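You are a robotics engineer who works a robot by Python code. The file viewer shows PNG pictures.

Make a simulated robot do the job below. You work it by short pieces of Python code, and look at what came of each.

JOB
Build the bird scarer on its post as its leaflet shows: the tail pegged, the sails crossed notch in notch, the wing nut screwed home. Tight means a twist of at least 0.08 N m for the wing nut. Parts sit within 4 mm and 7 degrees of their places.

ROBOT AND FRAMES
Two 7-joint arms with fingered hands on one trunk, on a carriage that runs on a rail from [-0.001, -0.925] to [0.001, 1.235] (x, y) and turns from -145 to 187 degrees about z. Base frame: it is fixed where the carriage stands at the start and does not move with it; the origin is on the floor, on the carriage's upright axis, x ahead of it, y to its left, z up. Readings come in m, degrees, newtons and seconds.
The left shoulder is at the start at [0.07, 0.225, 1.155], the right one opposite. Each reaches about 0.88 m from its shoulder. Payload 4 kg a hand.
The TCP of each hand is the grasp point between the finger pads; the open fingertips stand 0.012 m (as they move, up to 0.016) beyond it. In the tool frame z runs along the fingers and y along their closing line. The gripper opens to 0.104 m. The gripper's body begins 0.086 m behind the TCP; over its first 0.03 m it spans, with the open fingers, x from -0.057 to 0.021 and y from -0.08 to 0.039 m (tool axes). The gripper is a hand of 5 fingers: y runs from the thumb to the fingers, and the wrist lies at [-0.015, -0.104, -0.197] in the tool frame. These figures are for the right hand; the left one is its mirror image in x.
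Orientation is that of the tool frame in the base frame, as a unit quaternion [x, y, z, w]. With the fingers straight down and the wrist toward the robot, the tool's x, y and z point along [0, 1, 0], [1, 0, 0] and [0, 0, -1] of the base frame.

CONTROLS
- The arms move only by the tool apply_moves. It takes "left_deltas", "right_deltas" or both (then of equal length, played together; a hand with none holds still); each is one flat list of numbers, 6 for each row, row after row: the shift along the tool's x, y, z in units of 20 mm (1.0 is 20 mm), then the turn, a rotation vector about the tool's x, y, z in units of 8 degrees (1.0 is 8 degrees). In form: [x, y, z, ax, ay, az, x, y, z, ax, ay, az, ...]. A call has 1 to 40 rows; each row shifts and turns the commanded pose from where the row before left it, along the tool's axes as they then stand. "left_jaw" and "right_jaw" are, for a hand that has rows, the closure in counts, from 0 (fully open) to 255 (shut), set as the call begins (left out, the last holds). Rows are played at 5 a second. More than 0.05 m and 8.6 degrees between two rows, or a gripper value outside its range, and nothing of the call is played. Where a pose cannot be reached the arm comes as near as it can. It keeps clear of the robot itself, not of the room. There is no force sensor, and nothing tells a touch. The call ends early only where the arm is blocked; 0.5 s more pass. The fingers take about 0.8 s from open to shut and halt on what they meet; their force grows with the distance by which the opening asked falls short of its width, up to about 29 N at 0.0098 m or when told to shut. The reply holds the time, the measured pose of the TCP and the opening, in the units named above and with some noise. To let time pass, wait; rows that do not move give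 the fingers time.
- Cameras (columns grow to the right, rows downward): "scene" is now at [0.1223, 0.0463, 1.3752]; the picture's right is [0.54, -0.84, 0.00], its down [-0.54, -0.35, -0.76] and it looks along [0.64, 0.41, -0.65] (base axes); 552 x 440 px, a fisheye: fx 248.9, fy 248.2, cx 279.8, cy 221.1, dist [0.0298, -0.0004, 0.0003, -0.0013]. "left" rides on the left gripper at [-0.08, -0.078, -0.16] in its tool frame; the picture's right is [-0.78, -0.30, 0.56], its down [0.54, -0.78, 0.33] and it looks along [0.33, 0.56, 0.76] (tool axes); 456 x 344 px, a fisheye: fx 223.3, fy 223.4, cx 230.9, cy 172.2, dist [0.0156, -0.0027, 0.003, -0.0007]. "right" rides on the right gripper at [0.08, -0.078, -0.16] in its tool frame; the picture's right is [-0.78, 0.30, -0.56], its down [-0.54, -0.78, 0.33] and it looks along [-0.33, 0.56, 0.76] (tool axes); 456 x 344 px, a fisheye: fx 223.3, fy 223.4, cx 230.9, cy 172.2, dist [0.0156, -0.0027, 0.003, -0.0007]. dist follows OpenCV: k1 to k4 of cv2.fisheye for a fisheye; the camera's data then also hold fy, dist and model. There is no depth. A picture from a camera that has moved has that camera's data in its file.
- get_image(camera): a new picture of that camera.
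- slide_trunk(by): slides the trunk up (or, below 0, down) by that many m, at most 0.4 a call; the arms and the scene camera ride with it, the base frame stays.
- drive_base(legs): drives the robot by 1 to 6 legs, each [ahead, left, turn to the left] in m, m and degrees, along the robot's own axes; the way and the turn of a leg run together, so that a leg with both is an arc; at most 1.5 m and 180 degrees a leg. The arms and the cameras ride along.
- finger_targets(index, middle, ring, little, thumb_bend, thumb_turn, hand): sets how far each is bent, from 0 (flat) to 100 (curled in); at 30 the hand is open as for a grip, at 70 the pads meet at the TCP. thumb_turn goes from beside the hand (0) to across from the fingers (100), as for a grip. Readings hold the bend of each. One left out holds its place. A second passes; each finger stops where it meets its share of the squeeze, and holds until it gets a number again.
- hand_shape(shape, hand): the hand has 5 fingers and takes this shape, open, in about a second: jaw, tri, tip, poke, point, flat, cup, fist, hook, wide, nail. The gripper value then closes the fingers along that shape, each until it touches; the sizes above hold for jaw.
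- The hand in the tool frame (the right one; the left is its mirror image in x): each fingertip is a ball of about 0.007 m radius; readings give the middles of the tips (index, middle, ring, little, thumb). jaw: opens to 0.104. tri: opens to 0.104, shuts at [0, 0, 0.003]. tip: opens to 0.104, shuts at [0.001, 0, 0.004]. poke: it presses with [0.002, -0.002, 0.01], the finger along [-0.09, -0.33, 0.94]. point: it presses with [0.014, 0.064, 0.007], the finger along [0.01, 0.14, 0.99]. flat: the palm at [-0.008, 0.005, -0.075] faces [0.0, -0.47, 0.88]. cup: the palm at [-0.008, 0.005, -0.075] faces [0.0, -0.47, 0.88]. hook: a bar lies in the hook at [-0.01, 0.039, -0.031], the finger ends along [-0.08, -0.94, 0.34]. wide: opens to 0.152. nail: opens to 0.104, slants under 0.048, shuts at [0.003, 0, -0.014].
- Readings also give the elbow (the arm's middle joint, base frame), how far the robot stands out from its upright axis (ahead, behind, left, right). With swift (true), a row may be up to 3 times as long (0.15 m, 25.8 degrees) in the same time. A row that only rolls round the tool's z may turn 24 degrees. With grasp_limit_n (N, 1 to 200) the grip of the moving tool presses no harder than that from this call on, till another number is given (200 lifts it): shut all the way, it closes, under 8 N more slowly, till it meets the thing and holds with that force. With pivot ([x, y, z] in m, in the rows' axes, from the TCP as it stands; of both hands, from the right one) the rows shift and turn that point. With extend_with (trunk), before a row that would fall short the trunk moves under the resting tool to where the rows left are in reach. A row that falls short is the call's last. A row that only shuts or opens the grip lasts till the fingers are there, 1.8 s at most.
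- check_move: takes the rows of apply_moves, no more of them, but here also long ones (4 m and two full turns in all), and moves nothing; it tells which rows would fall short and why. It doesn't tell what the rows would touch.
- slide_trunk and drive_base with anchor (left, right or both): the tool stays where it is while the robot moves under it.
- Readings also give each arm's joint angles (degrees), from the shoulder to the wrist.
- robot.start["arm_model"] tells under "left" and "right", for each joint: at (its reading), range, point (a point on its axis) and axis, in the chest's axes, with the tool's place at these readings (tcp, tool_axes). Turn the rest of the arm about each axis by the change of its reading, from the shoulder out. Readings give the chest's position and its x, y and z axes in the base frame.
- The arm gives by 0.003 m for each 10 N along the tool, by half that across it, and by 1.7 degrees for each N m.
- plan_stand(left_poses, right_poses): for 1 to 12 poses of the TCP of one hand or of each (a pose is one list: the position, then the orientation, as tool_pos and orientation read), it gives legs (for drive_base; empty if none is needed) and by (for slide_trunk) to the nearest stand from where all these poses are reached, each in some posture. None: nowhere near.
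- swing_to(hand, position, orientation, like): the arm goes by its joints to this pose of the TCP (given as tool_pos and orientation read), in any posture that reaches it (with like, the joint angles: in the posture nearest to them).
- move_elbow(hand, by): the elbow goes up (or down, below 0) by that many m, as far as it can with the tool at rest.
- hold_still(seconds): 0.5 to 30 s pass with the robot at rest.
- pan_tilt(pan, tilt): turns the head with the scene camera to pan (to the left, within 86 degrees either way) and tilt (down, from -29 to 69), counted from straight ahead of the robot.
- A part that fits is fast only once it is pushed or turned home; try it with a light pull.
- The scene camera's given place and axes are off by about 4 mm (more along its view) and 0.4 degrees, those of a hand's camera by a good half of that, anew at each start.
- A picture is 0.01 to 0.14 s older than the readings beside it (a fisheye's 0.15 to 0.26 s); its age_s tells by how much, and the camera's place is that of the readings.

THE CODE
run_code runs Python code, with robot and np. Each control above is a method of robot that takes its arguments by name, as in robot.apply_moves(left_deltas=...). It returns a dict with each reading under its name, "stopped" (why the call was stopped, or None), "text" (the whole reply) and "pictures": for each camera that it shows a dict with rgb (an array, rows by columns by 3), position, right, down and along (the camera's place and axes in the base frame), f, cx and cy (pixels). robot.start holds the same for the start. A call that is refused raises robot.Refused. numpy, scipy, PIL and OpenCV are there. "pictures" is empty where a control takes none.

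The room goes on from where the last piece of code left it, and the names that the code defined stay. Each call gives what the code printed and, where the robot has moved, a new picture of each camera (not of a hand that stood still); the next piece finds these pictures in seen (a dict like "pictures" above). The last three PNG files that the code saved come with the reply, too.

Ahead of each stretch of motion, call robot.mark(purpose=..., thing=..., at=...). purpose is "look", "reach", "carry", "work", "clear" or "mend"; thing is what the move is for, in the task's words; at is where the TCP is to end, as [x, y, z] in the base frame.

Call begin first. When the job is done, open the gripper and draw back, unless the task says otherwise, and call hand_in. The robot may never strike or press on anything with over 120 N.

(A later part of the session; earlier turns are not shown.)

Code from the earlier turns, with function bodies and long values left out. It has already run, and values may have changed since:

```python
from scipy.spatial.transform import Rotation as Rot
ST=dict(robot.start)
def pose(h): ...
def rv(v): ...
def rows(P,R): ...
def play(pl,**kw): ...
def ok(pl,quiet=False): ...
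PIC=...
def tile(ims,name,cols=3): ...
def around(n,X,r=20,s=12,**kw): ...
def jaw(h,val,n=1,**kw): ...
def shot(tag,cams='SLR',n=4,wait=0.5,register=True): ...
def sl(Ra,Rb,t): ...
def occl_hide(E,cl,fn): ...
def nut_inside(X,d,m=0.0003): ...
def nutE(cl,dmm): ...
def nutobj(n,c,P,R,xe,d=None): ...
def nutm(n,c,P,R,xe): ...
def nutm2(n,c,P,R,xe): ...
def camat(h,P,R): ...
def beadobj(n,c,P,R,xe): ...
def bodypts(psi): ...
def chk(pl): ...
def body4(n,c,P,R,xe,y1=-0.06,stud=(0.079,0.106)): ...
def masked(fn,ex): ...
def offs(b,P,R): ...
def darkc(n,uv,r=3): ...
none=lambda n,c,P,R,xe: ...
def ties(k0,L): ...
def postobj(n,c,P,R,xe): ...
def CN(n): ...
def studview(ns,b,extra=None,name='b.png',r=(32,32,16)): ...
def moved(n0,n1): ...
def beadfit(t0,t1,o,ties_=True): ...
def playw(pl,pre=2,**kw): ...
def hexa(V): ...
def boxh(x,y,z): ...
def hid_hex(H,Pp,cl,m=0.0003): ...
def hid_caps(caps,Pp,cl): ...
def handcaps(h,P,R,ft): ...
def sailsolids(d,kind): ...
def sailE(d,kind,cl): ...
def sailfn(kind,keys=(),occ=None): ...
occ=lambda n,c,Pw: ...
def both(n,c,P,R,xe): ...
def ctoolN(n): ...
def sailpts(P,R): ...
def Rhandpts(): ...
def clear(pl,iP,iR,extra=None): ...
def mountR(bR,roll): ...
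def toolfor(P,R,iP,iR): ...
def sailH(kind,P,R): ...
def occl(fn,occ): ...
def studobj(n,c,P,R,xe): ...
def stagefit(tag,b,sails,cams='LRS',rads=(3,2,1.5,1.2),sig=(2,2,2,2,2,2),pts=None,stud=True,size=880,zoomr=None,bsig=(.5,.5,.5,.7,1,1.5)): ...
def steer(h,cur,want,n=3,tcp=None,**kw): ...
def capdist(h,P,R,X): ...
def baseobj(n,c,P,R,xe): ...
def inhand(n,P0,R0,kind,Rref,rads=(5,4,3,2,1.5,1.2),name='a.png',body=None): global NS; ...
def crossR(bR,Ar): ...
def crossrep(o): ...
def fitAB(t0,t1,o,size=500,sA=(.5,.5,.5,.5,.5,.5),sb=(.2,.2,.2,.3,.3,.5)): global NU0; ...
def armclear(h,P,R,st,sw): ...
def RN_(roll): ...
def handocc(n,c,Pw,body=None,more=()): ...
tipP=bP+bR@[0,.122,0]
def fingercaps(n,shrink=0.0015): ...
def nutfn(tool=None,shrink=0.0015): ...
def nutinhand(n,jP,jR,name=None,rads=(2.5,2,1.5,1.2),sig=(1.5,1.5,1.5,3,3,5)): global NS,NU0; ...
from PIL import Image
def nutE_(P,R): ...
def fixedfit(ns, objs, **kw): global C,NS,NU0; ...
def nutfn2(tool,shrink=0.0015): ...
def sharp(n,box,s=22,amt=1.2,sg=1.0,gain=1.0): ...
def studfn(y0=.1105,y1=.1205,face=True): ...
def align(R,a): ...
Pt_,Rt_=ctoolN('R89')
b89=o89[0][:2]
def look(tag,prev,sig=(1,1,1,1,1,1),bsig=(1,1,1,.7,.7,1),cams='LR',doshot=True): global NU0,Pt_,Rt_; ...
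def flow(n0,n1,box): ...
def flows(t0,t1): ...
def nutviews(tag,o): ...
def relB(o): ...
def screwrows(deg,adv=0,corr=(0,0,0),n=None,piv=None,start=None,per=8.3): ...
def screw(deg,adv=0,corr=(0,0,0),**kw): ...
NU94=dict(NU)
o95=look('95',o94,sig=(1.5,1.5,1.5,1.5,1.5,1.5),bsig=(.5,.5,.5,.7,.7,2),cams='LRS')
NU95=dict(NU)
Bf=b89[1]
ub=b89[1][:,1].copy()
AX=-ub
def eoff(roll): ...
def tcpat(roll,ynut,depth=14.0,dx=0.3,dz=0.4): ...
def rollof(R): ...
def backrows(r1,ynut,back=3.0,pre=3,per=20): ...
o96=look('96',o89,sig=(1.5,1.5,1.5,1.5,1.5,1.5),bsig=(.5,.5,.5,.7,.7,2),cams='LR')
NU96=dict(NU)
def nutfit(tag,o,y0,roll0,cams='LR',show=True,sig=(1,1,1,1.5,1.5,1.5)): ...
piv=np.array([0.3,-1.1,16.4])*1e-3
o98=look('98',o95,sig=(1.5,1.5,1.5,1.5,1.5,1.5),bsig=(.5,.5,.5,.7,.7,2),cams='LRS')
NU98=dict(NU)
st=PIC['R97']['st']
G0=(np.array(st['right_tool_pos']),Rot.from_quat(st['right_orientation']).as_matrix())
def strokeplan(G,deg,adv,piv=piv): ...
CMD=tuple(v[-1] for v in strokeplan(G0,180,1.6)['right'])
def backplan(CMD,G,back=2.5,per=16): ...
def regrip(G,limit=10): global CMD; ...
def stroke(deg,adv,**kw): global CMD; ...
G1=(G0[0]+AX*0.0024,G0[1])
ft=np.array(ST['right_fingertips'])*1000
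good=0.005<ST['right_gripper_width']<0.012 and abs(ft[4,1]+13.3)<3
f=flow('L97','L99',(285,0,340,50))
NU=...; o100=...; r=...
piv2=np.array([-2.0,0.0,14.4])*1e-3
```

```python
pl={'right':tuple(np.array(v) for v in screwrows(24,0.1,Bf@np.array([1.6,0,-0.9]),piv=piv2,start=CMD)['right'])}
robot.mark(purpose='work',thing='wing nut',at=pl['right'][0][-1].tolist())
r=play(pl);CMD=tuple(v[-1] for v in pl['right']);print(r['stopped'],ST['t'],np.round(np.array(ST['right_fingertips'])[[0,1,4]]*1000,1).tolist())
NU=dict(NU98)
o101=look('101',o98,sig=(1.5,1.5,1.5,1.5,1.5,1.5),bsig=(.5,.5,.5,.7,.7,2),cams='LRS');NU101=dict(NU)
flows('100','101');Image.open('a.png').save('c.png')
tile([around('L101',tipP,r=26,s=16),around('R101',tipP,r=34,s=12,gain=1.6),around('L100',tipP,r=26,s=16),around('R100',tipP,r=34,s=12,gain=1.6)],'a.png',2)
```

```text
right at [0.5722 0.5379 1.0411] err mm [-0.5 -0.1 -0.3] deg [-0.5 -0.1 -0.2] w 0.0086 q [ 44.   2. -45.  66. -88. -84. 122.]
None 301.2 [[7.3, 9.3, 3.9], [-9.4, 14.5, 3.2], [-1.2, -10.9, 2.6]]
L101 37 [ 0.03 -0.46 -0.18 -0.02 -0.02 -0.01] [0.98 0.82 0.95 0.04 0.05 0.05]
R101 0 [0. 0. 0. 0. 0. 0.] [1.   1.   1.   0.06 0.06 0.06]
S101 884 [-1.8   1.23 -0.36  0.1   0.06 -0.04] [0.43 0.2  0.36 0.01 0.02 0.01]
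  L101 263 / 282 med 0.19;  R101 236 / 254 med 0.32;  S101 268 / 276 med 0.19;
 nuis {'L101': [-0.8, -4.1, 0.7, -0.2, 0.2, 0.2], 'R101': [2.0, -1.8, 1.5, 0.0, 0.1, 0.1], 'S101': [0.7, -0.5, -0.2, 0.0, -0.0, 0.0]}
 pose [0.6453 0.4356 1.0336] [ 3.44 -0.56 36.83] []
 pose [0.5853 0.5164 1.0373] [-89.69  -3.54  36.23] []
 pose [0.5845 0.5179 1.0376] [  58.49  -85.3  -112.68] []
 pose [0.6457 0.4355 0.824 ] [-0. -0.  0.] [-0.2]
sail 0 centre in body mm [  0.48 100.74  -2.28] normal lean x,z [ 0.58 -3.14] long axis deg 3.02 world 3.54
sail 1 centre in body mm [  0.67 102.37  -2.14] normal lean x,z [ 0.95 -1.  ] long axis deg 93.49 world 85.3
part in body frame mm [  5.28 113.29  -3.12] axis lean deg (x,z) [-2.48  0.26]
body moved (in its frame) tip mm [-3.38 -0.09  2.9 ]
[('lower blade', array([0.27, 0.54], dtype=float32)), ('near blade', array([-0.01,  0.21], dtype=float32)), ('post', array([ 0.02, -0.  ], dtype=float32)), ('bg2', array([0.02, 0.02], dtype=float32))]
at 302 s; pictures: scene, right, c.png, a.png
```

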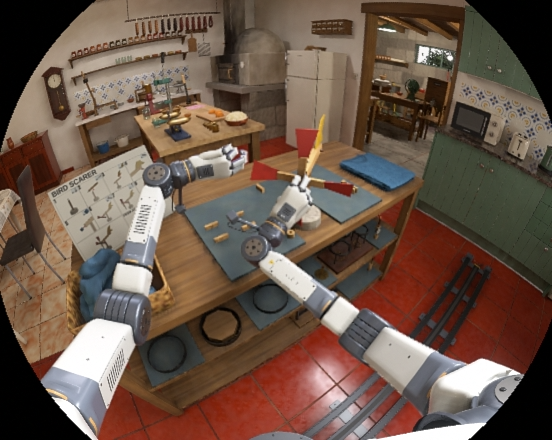

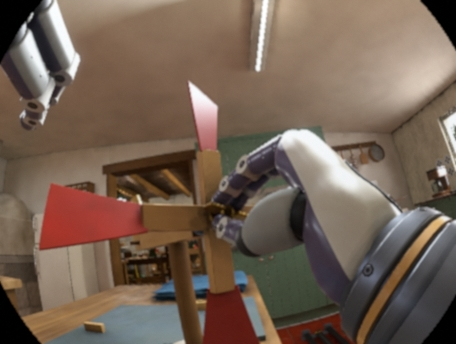

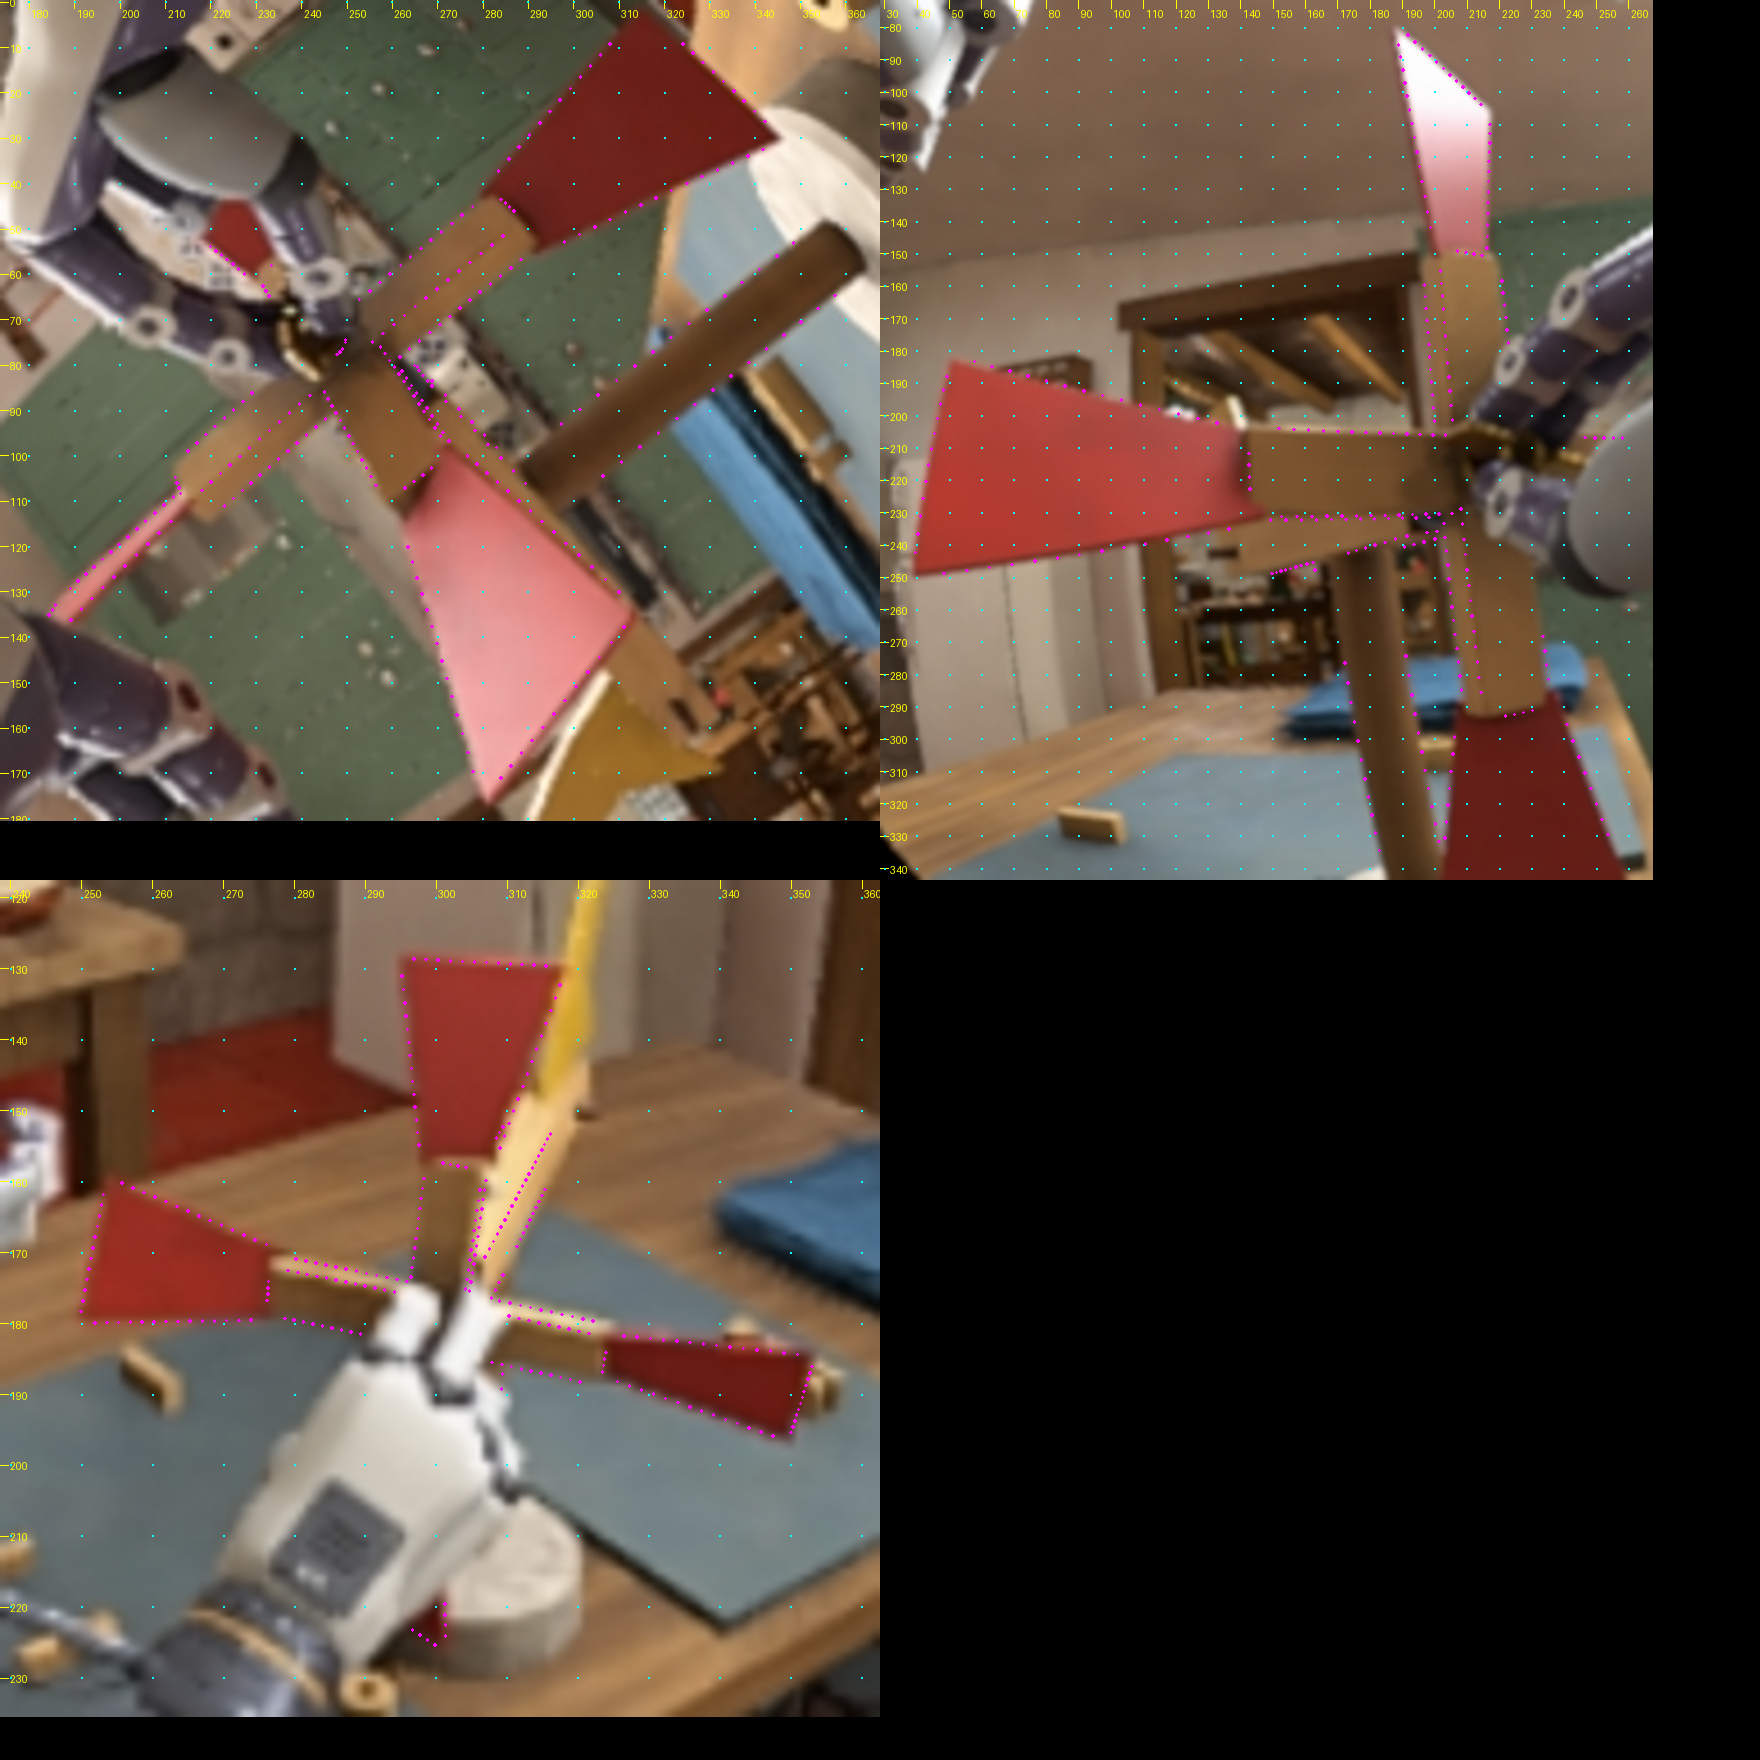

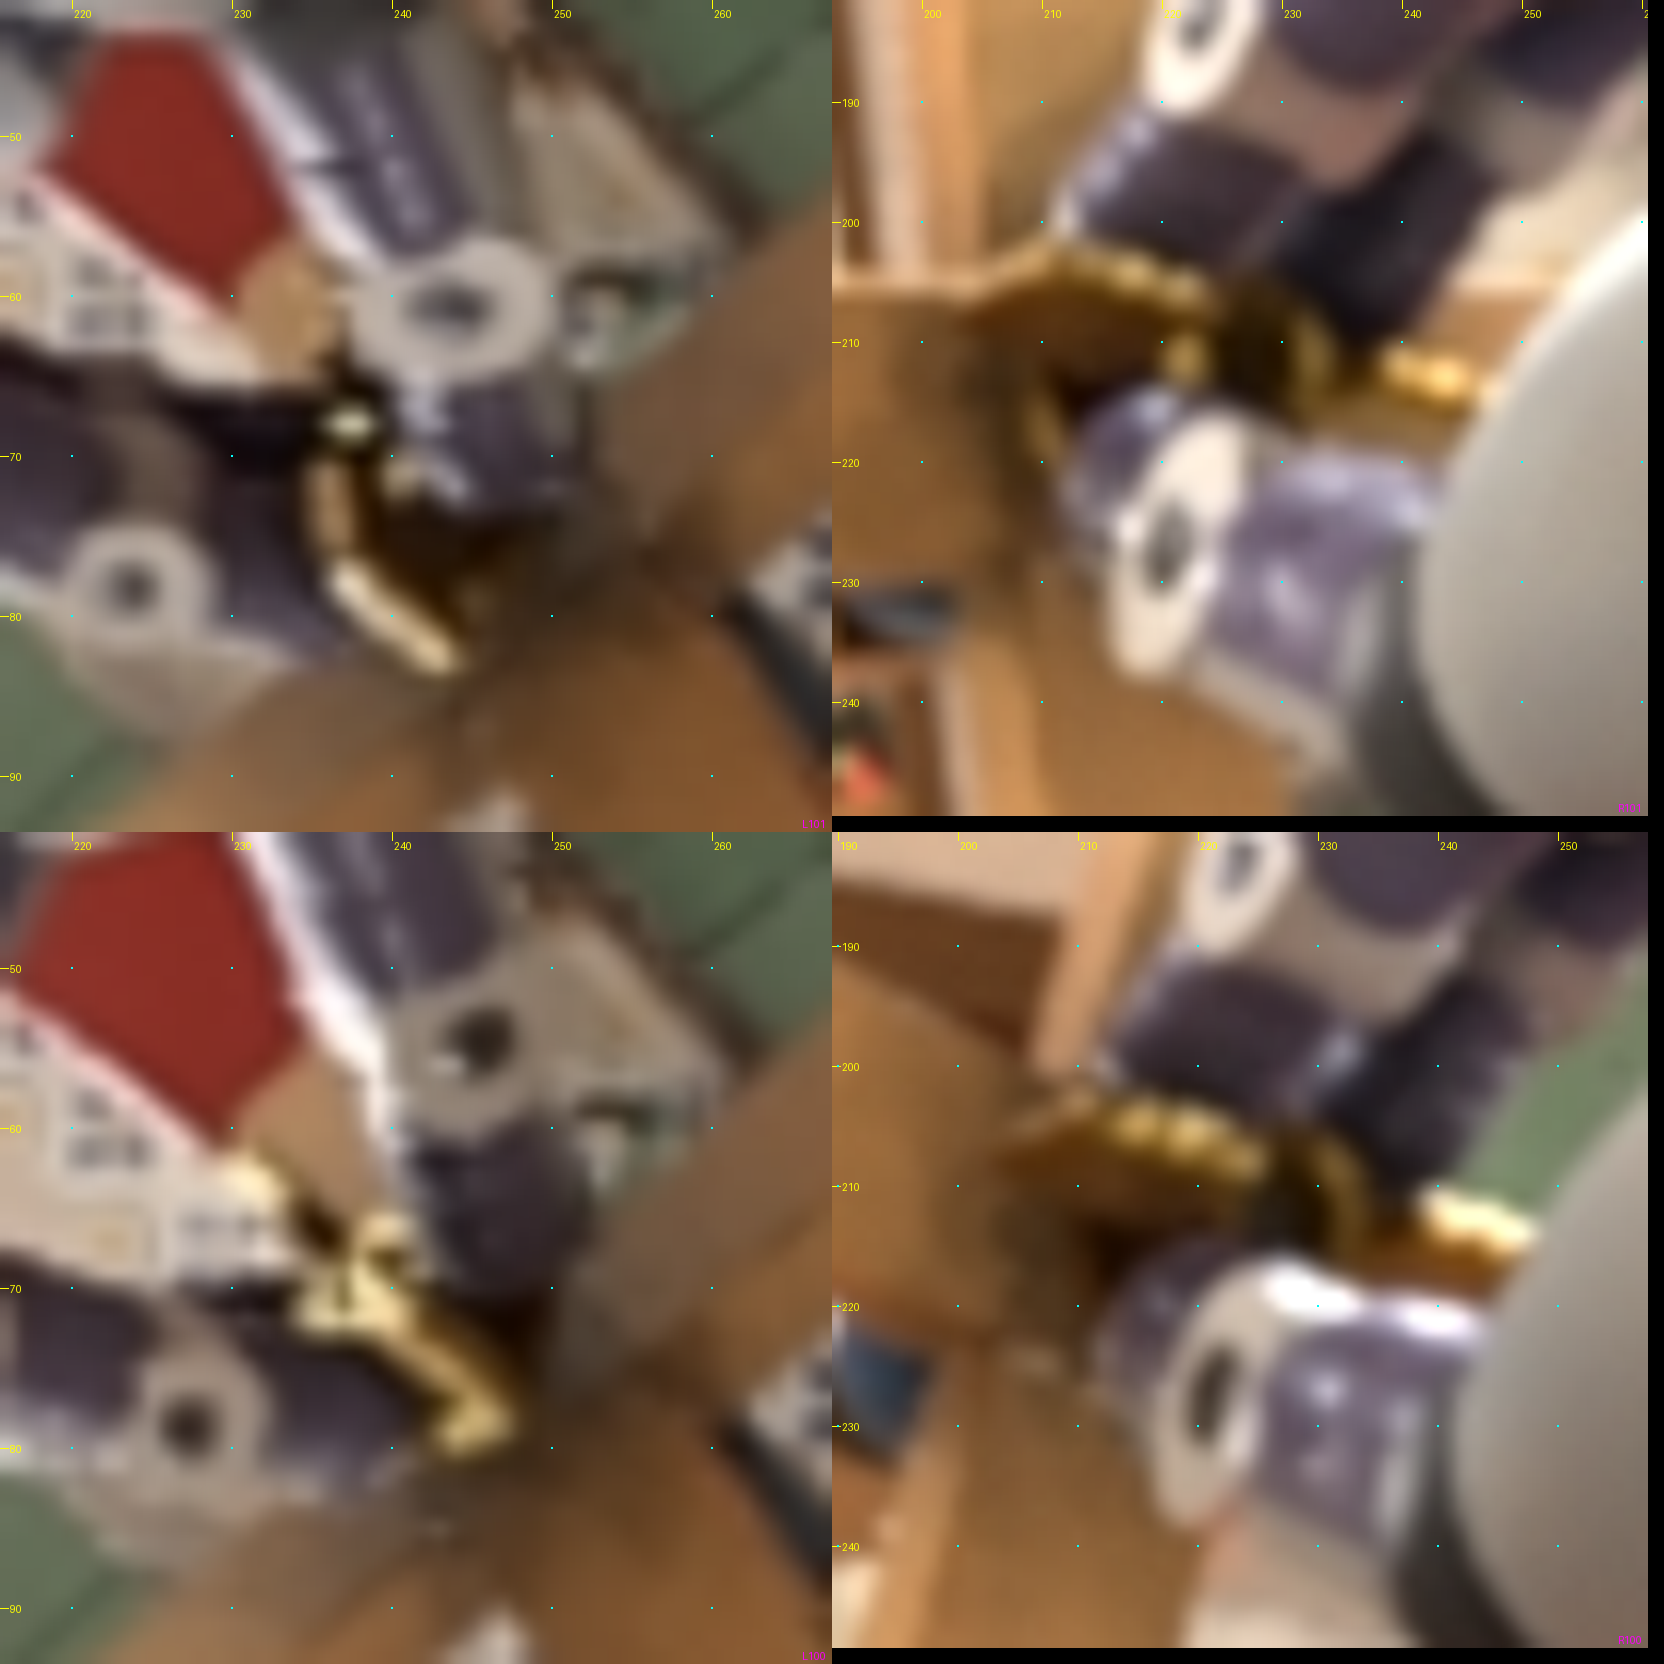

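```python
Bq=(o100[2][0]+o101[2][0])/2;print('B in b89',Bf.T@(Bq-b89[0])*1000)
def Gat(roll,dx,yn,dz,depth=14.0):
    return (b89[0]+Bf@(np.array([dx,yn+depth,dz])+np.array([0.4,-1.4,3.3]))*1e-3,RN_(roll))
st=PIC['R99']['st'];print('99 tcp',Bf.T@(np.array(st['right_tool_pos'])-b89[0])*1000,'97',Bf.T@(G0[0]-b89[0])*1000,'G1',Bf.T@(G1[0]-b89[0])*1000)
print('CMD',Bf.T@(CMD[0]-b89[0])*1000,'now',Bf.T@(pose('right')[0]-b89[0])*1000)
G2=Gat(-158,-1.0,112.6,0.0);print(Bf.T@(G2[0]-b89[0])*1000)
pl=backplan(CMD,G2);print(np.round(rows(*pl['right']),2));print(ok(pl))
```

```text
B in b89 [ -0.9959 102.3871   0.948 ]
99 tcp [  0.9248 127.7442   5.2226] 97 [  2.0488 129.4826   4.3424] G1 [  2.0488 127.0826   4.3424]
CMD [  1.3551 125.6826   4.1433] now [  0.6975 124.5226   4.0227]
[ -0.6 125.2   3.3]
[[ 0.    0.    0.    0.    0.    0.  ]
 [-0.03  0.   -0.06  0.    0.    0.  ]
 [-0.03  0.   -0.06  0.    0.    0.  ]
 [ 0.    0.    0.   -0.   -0.   -1.  ]
 [ 0.    0.    0.   -0.    0.   -1.93]
 [ 0.    0.    0.   -0.    0.   -1.93]
 [ 0.    0.    0.   -0.   -0.   -1.93]
 [ 0.    0.    0.   -0.   -0.   -1.93]
 [ 0.    0.    0.   -0.   -0.   -1.93]
 [ 0.    0.    0.   -0.   -0.   -1.93]
 [ 0.    0.    0.    0.   -0.   -1.93]
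 [ 0.    0.    0.    0.   -0.   -1.93]
 [ 0.    0.    0.   -0.   -0.   -1.93]
 [ 0.    0.    0.    0.   -0.   -1.93]
 [ 0.    0.    0.   -0.   -0.   -1.93]
 [ 0.03 -0.01  0.09  0.    0.01 -1.  ]
 [ 0.02 -0.    0.06  0.    0.01 -0.5 ]]
right 17 rows ok
True
at 302 s; pictures: scene
```

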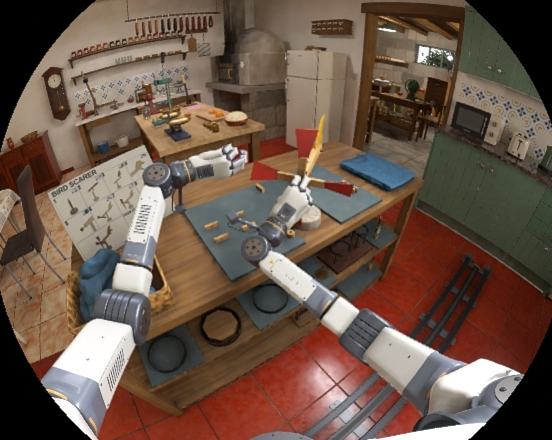

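```python
G2=(b89[0]+Bf@np.array([0.3,125.8,4.2])*1e-3,RN_(-158))
pl=backplan(CMD,G2);assert ok(pl,True)
robot.mark(purpose='reach',thing='wing nut',at=G2[0].tolist())
r=play(pl,right_jaw=108,grasp_limit_n=10);CMD=G2;print(r['stopped'])
NU=dict(NU96)
o102=look('102',o96,sig=(1.5,1.5,1.5,1.5,1.5,1.5),bsig=(.5,.5,.5,.7,.7,2),cams='LR');NU102=dict(NU)
n102=nutfit('102',o102,9.3,-158)
print('axis pt in tool',Rt_.T@(o102[2][0]+o102[0][1]@[0,.0093,.0007]-Pt_)*1000)
tile([around('L102',tipP,r=26,s=16),around('R102',tipP,r=34,s=12),around('L96',tipP,r=26,s=16),around('R96',tipP,r=34,s=12)],'a.png',2)
```

```text
right at [0.5728 0.5362 1.0413] err mm [ 1.1 -1.3 -0.1] deg [-0.1  0.2 -0.2] w 0.0594 q [ 94.  27. -96.  90.  39. -74. -69.]
None
L102 59 [ 1.15 -1.79 -0.16 -0.02  0.    0.02] [0.87 0.59 0.97 0.04 0.05 0.04]
R102 278 [ 0.39 -3.39  0.07  0.08 -0.04 -0.09] [0.38 0.38 0.28 0.03 0.02 0.02]
  L102 288 / 301 med 0.33;  R102 288 / 314 med 0.21;
 nuis {'L102': [-2.2, -3.1, 1.2, 0.1, -0.1, 0.4], 'R102': [0.1, -1.3, -0.3, -0.0, -0.0, -0.1]}
 pose [0.6449 0.4355 1.0337] [ 1.67 -2.93 35.48] []
 pose [0.5853 0.5176 1.0359] [-89.46  -3.38  35.02] []
 pose [0.5848 0.5193 1.0366] [  59.74  -85.42 -116.49] []
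 pose [0.6454 0.4353 0.824 ] [ 0.02 -0.01 -0.  ] [-0.4]
sail 0 centre in body mm [ -0.77 101.41  -0.64] normal lean x,z [ 0.45 -1.15] long axis deg 0.46 world 3.38
sail 1 centre in body mm [ -0.15 103.13  -0.08] normal lean x,z [2.26 0.52] long axis deg 91.11 world 85.42
part in body frame mm [ -2.42 112.23   3.81] axis lean deg (x,z) [ 2.73 -3.27]
body moved (in its frame) tip mm [-1.11  0.04 -0.37]
  L102 94 / 124 med 0.34;  R102 98 / 137 med 0.42;
 nuis {'L102': [0.0, 0.0, 0.1, -0.0, 0.0, 0.0], 'R102': [-0.0, 0.0, -0.1, 0.0, 0.0, 0.0]}
 pose [0.5799 0.5277 1.0377] [  89.46   22.95 -140.22] []
nut from B centre [0.94 9.7  0.79] lean [-4.5 -0.9] wing roll -157.1 | in tool [-1.2 -0.8 13.6] [-0.5 -4.2  1.2]
axis pt in tool [-0.248  -0.978  13.9992]
at 307 s; pictures: scene, right, b.png, a.png
```

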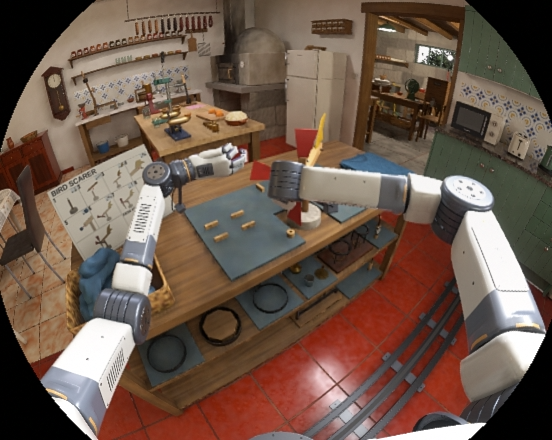

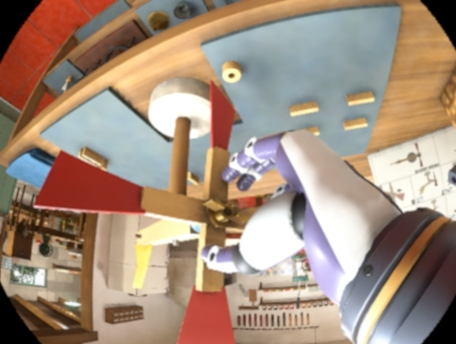

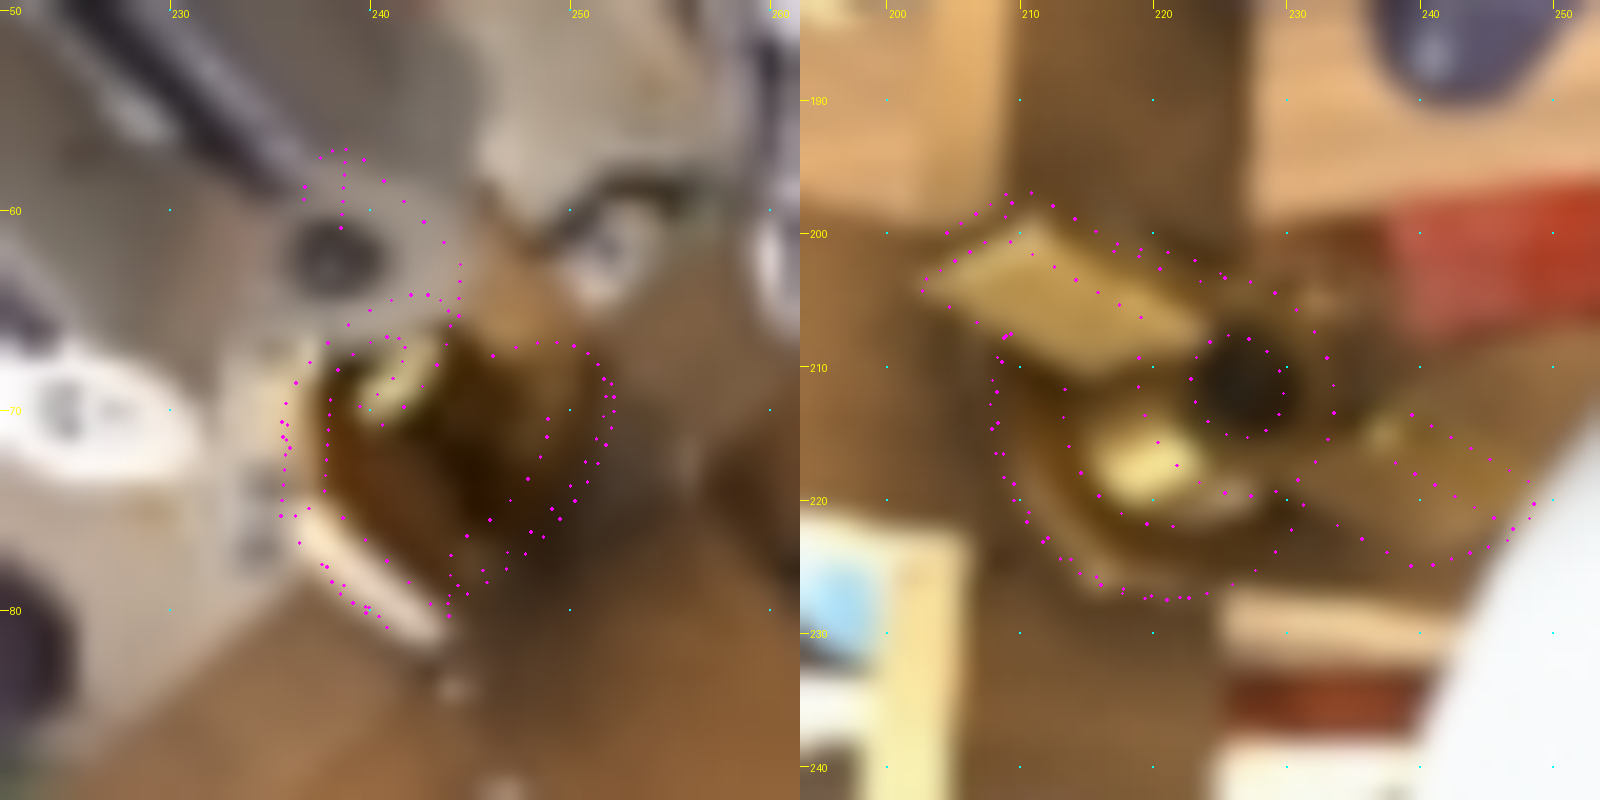

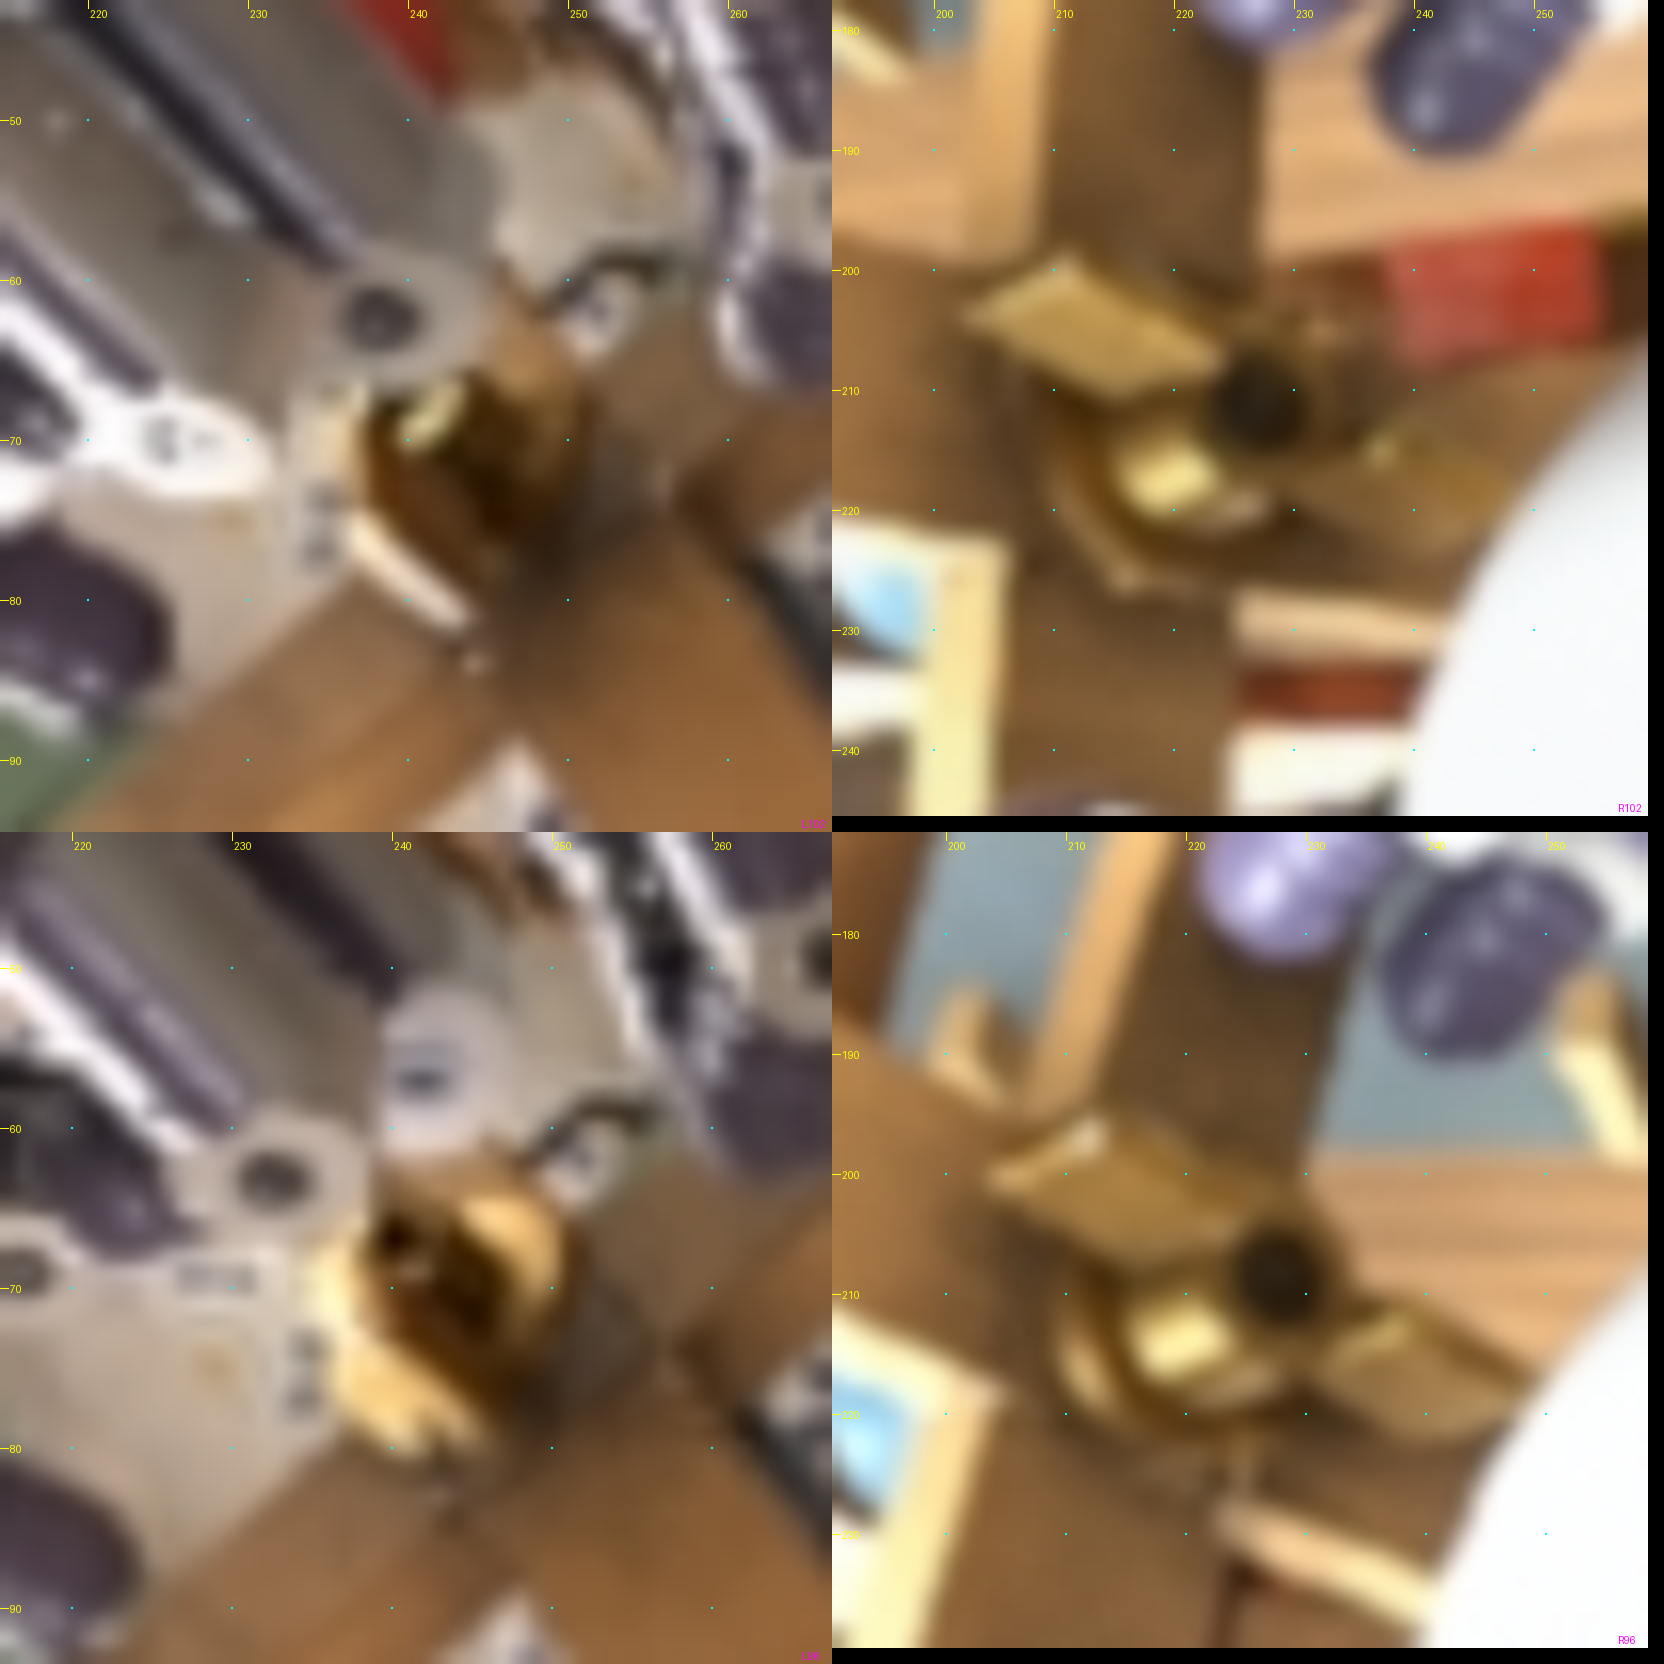

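```python
r=jaw('right',255,grasp_limit_n=10)
shot('103','LR',wait=0)
piv=np.array([-0.6,-0.8,13.8])*1e-3
def stroke(deg,adv,piv,corr=None,**kw):
    global CMD
    corr=np.array([-0.6,0,-2.4])*deg/180 if corr is None else np.array(corr,float)
    pl={'right':tuple(np.array(v) for v in screwrows(deg,adv,Bf@corr,piv=piv,start=CMD)['right'])};assert ok(pl,True)
    robot.mark(purpose='work',thing='wing nut',at=pl['right'][0][-1].tolist())
    r=play(pl,**kw);CMD=tuple(v[-1] for v in pl['right']);print(r['stopped'],ST['t'],np.round(np.array(ST['right_fingertips'])[[0,1,4]]*1000,1).tolist());return r
r=stroke(96,0.7,piv)
NU=dict(NU94)
o104=look('104',o102,sig=(1.5,1.5,1.5,1.5,1.5,1.5),bsig=(.5,.5,.5,.7,.7,2),cams='LRS');NU104=dict(NU)
flows('102','104');Image.open('a.png').save('c.png')
tile([around('L103',tipP,r=26,s=16),around('R103',tipP,r=34,s=12),around('L104',tipP,r=26,s=16),around('R104',tipP,r=34,s=12,gain=1.6)],'a.png',2)
```

```text
right width 0.0114 [67.0, 66.0, 98.0, 99.0, 64.0, 100.0] [[7.8, 10.7, 3.8], [-8.5, 12.0, 4.7], [-25.0, -7.4, -60.0], [-35.3, -6.8, -66.1], [0.5, -13.5, 2.4]]
L103 36 [ 0.19 -0.22  0.04 -0.02 -0.02  0.01] [0.95 0.85 0.99 0.04 0.05 0.04]
R103 261 [ 0.78 -2.84  1.44 -0.01 -0.06 -0.2 ] [0.34 0.42 0.28 0.03 0.02 0.03]
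right at [0.5731 0.5384 1.041 ] err mm [0.2 0.9 0.1] deg [-0.1  0.1  0.5] w 0.0077 q [ 50.  33. -60.  97. -45. -44.  27.]
None 312.7 [[9.6, 7.9, 4.3], [-9.4, 10.2, 5.4], [1.7, -13.3, 3.2]]
L104 43 [ 0.12 -0.42 -0.05 -0.04 -0.02  0.05] [0.94 0.81 0.99 0.04 0.05 0.05]
R104 134 [ 0.23  0.18  0.08  0.01  0.   -0.03] [0.95 0.88 0.93 0.03 0.03 0.04]
S104 884 [-1.26  0.93  0.12  0.08  0.   -0.04] [0.42 0.2  0.38 0.01 0.02 0.01]
  L104 286 / 303 med 0.29;  R104 246 / 262 med 0.19;  S104 238 / 245 med 0.18;
 nuis {'L104': [-0.1, -3.3, 2.0, 0.1, -0.3, -0.0], 'R104': [-0.1, -2.0, 0.9, -0.0, 0.2, -0.0], 'S104': [0.6, 0.8, -1.3, 0.0, 0.0, 0.0]}
 pose [0.6447 0.4355 1.0338] [ 1.53 -1.94 34.77] []
 pose [0.5859 0.5188 1.0349] [-90.28  -3.33  34.01] []
 pose [0.5858 0.5191 1.0348] [  78.55  -85.61 -133.79] []
 pose [0.6454 0.4353 0.824 ] [0.02 0.01 0.  ] [-0.3]
sail 0 centre in body mm [ -0.79 101.99  -1.53] normal lean x,z [ 0.77 -1.83] long axis deg 1.4 world 3.33
sail 1 centre in body mm [ -0.69 102.35  -1.71] normal lean x,z [ 0.01 -0.66] long axis deg 92.37 world 85.61
part in body frame mm [ -2.8  112.4   -0.92] axis lean deg (x,z) [1.47 3.41]
body moved (in its frame) tip mm [ 1.45  0.02 -0.27]
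[('lower blade', array([1.3 , 2.51], dtype=float32)), ('near blade', array([ 1.71, -0.1 ], dtype=float32)), ('post', array([ 0.28, -0.01], dtype=float32)), ('bg2', array([ 0.1 , -0.14], dtype=float32))]
at 313 s; pictures: scene, right, c.png, a.png
```

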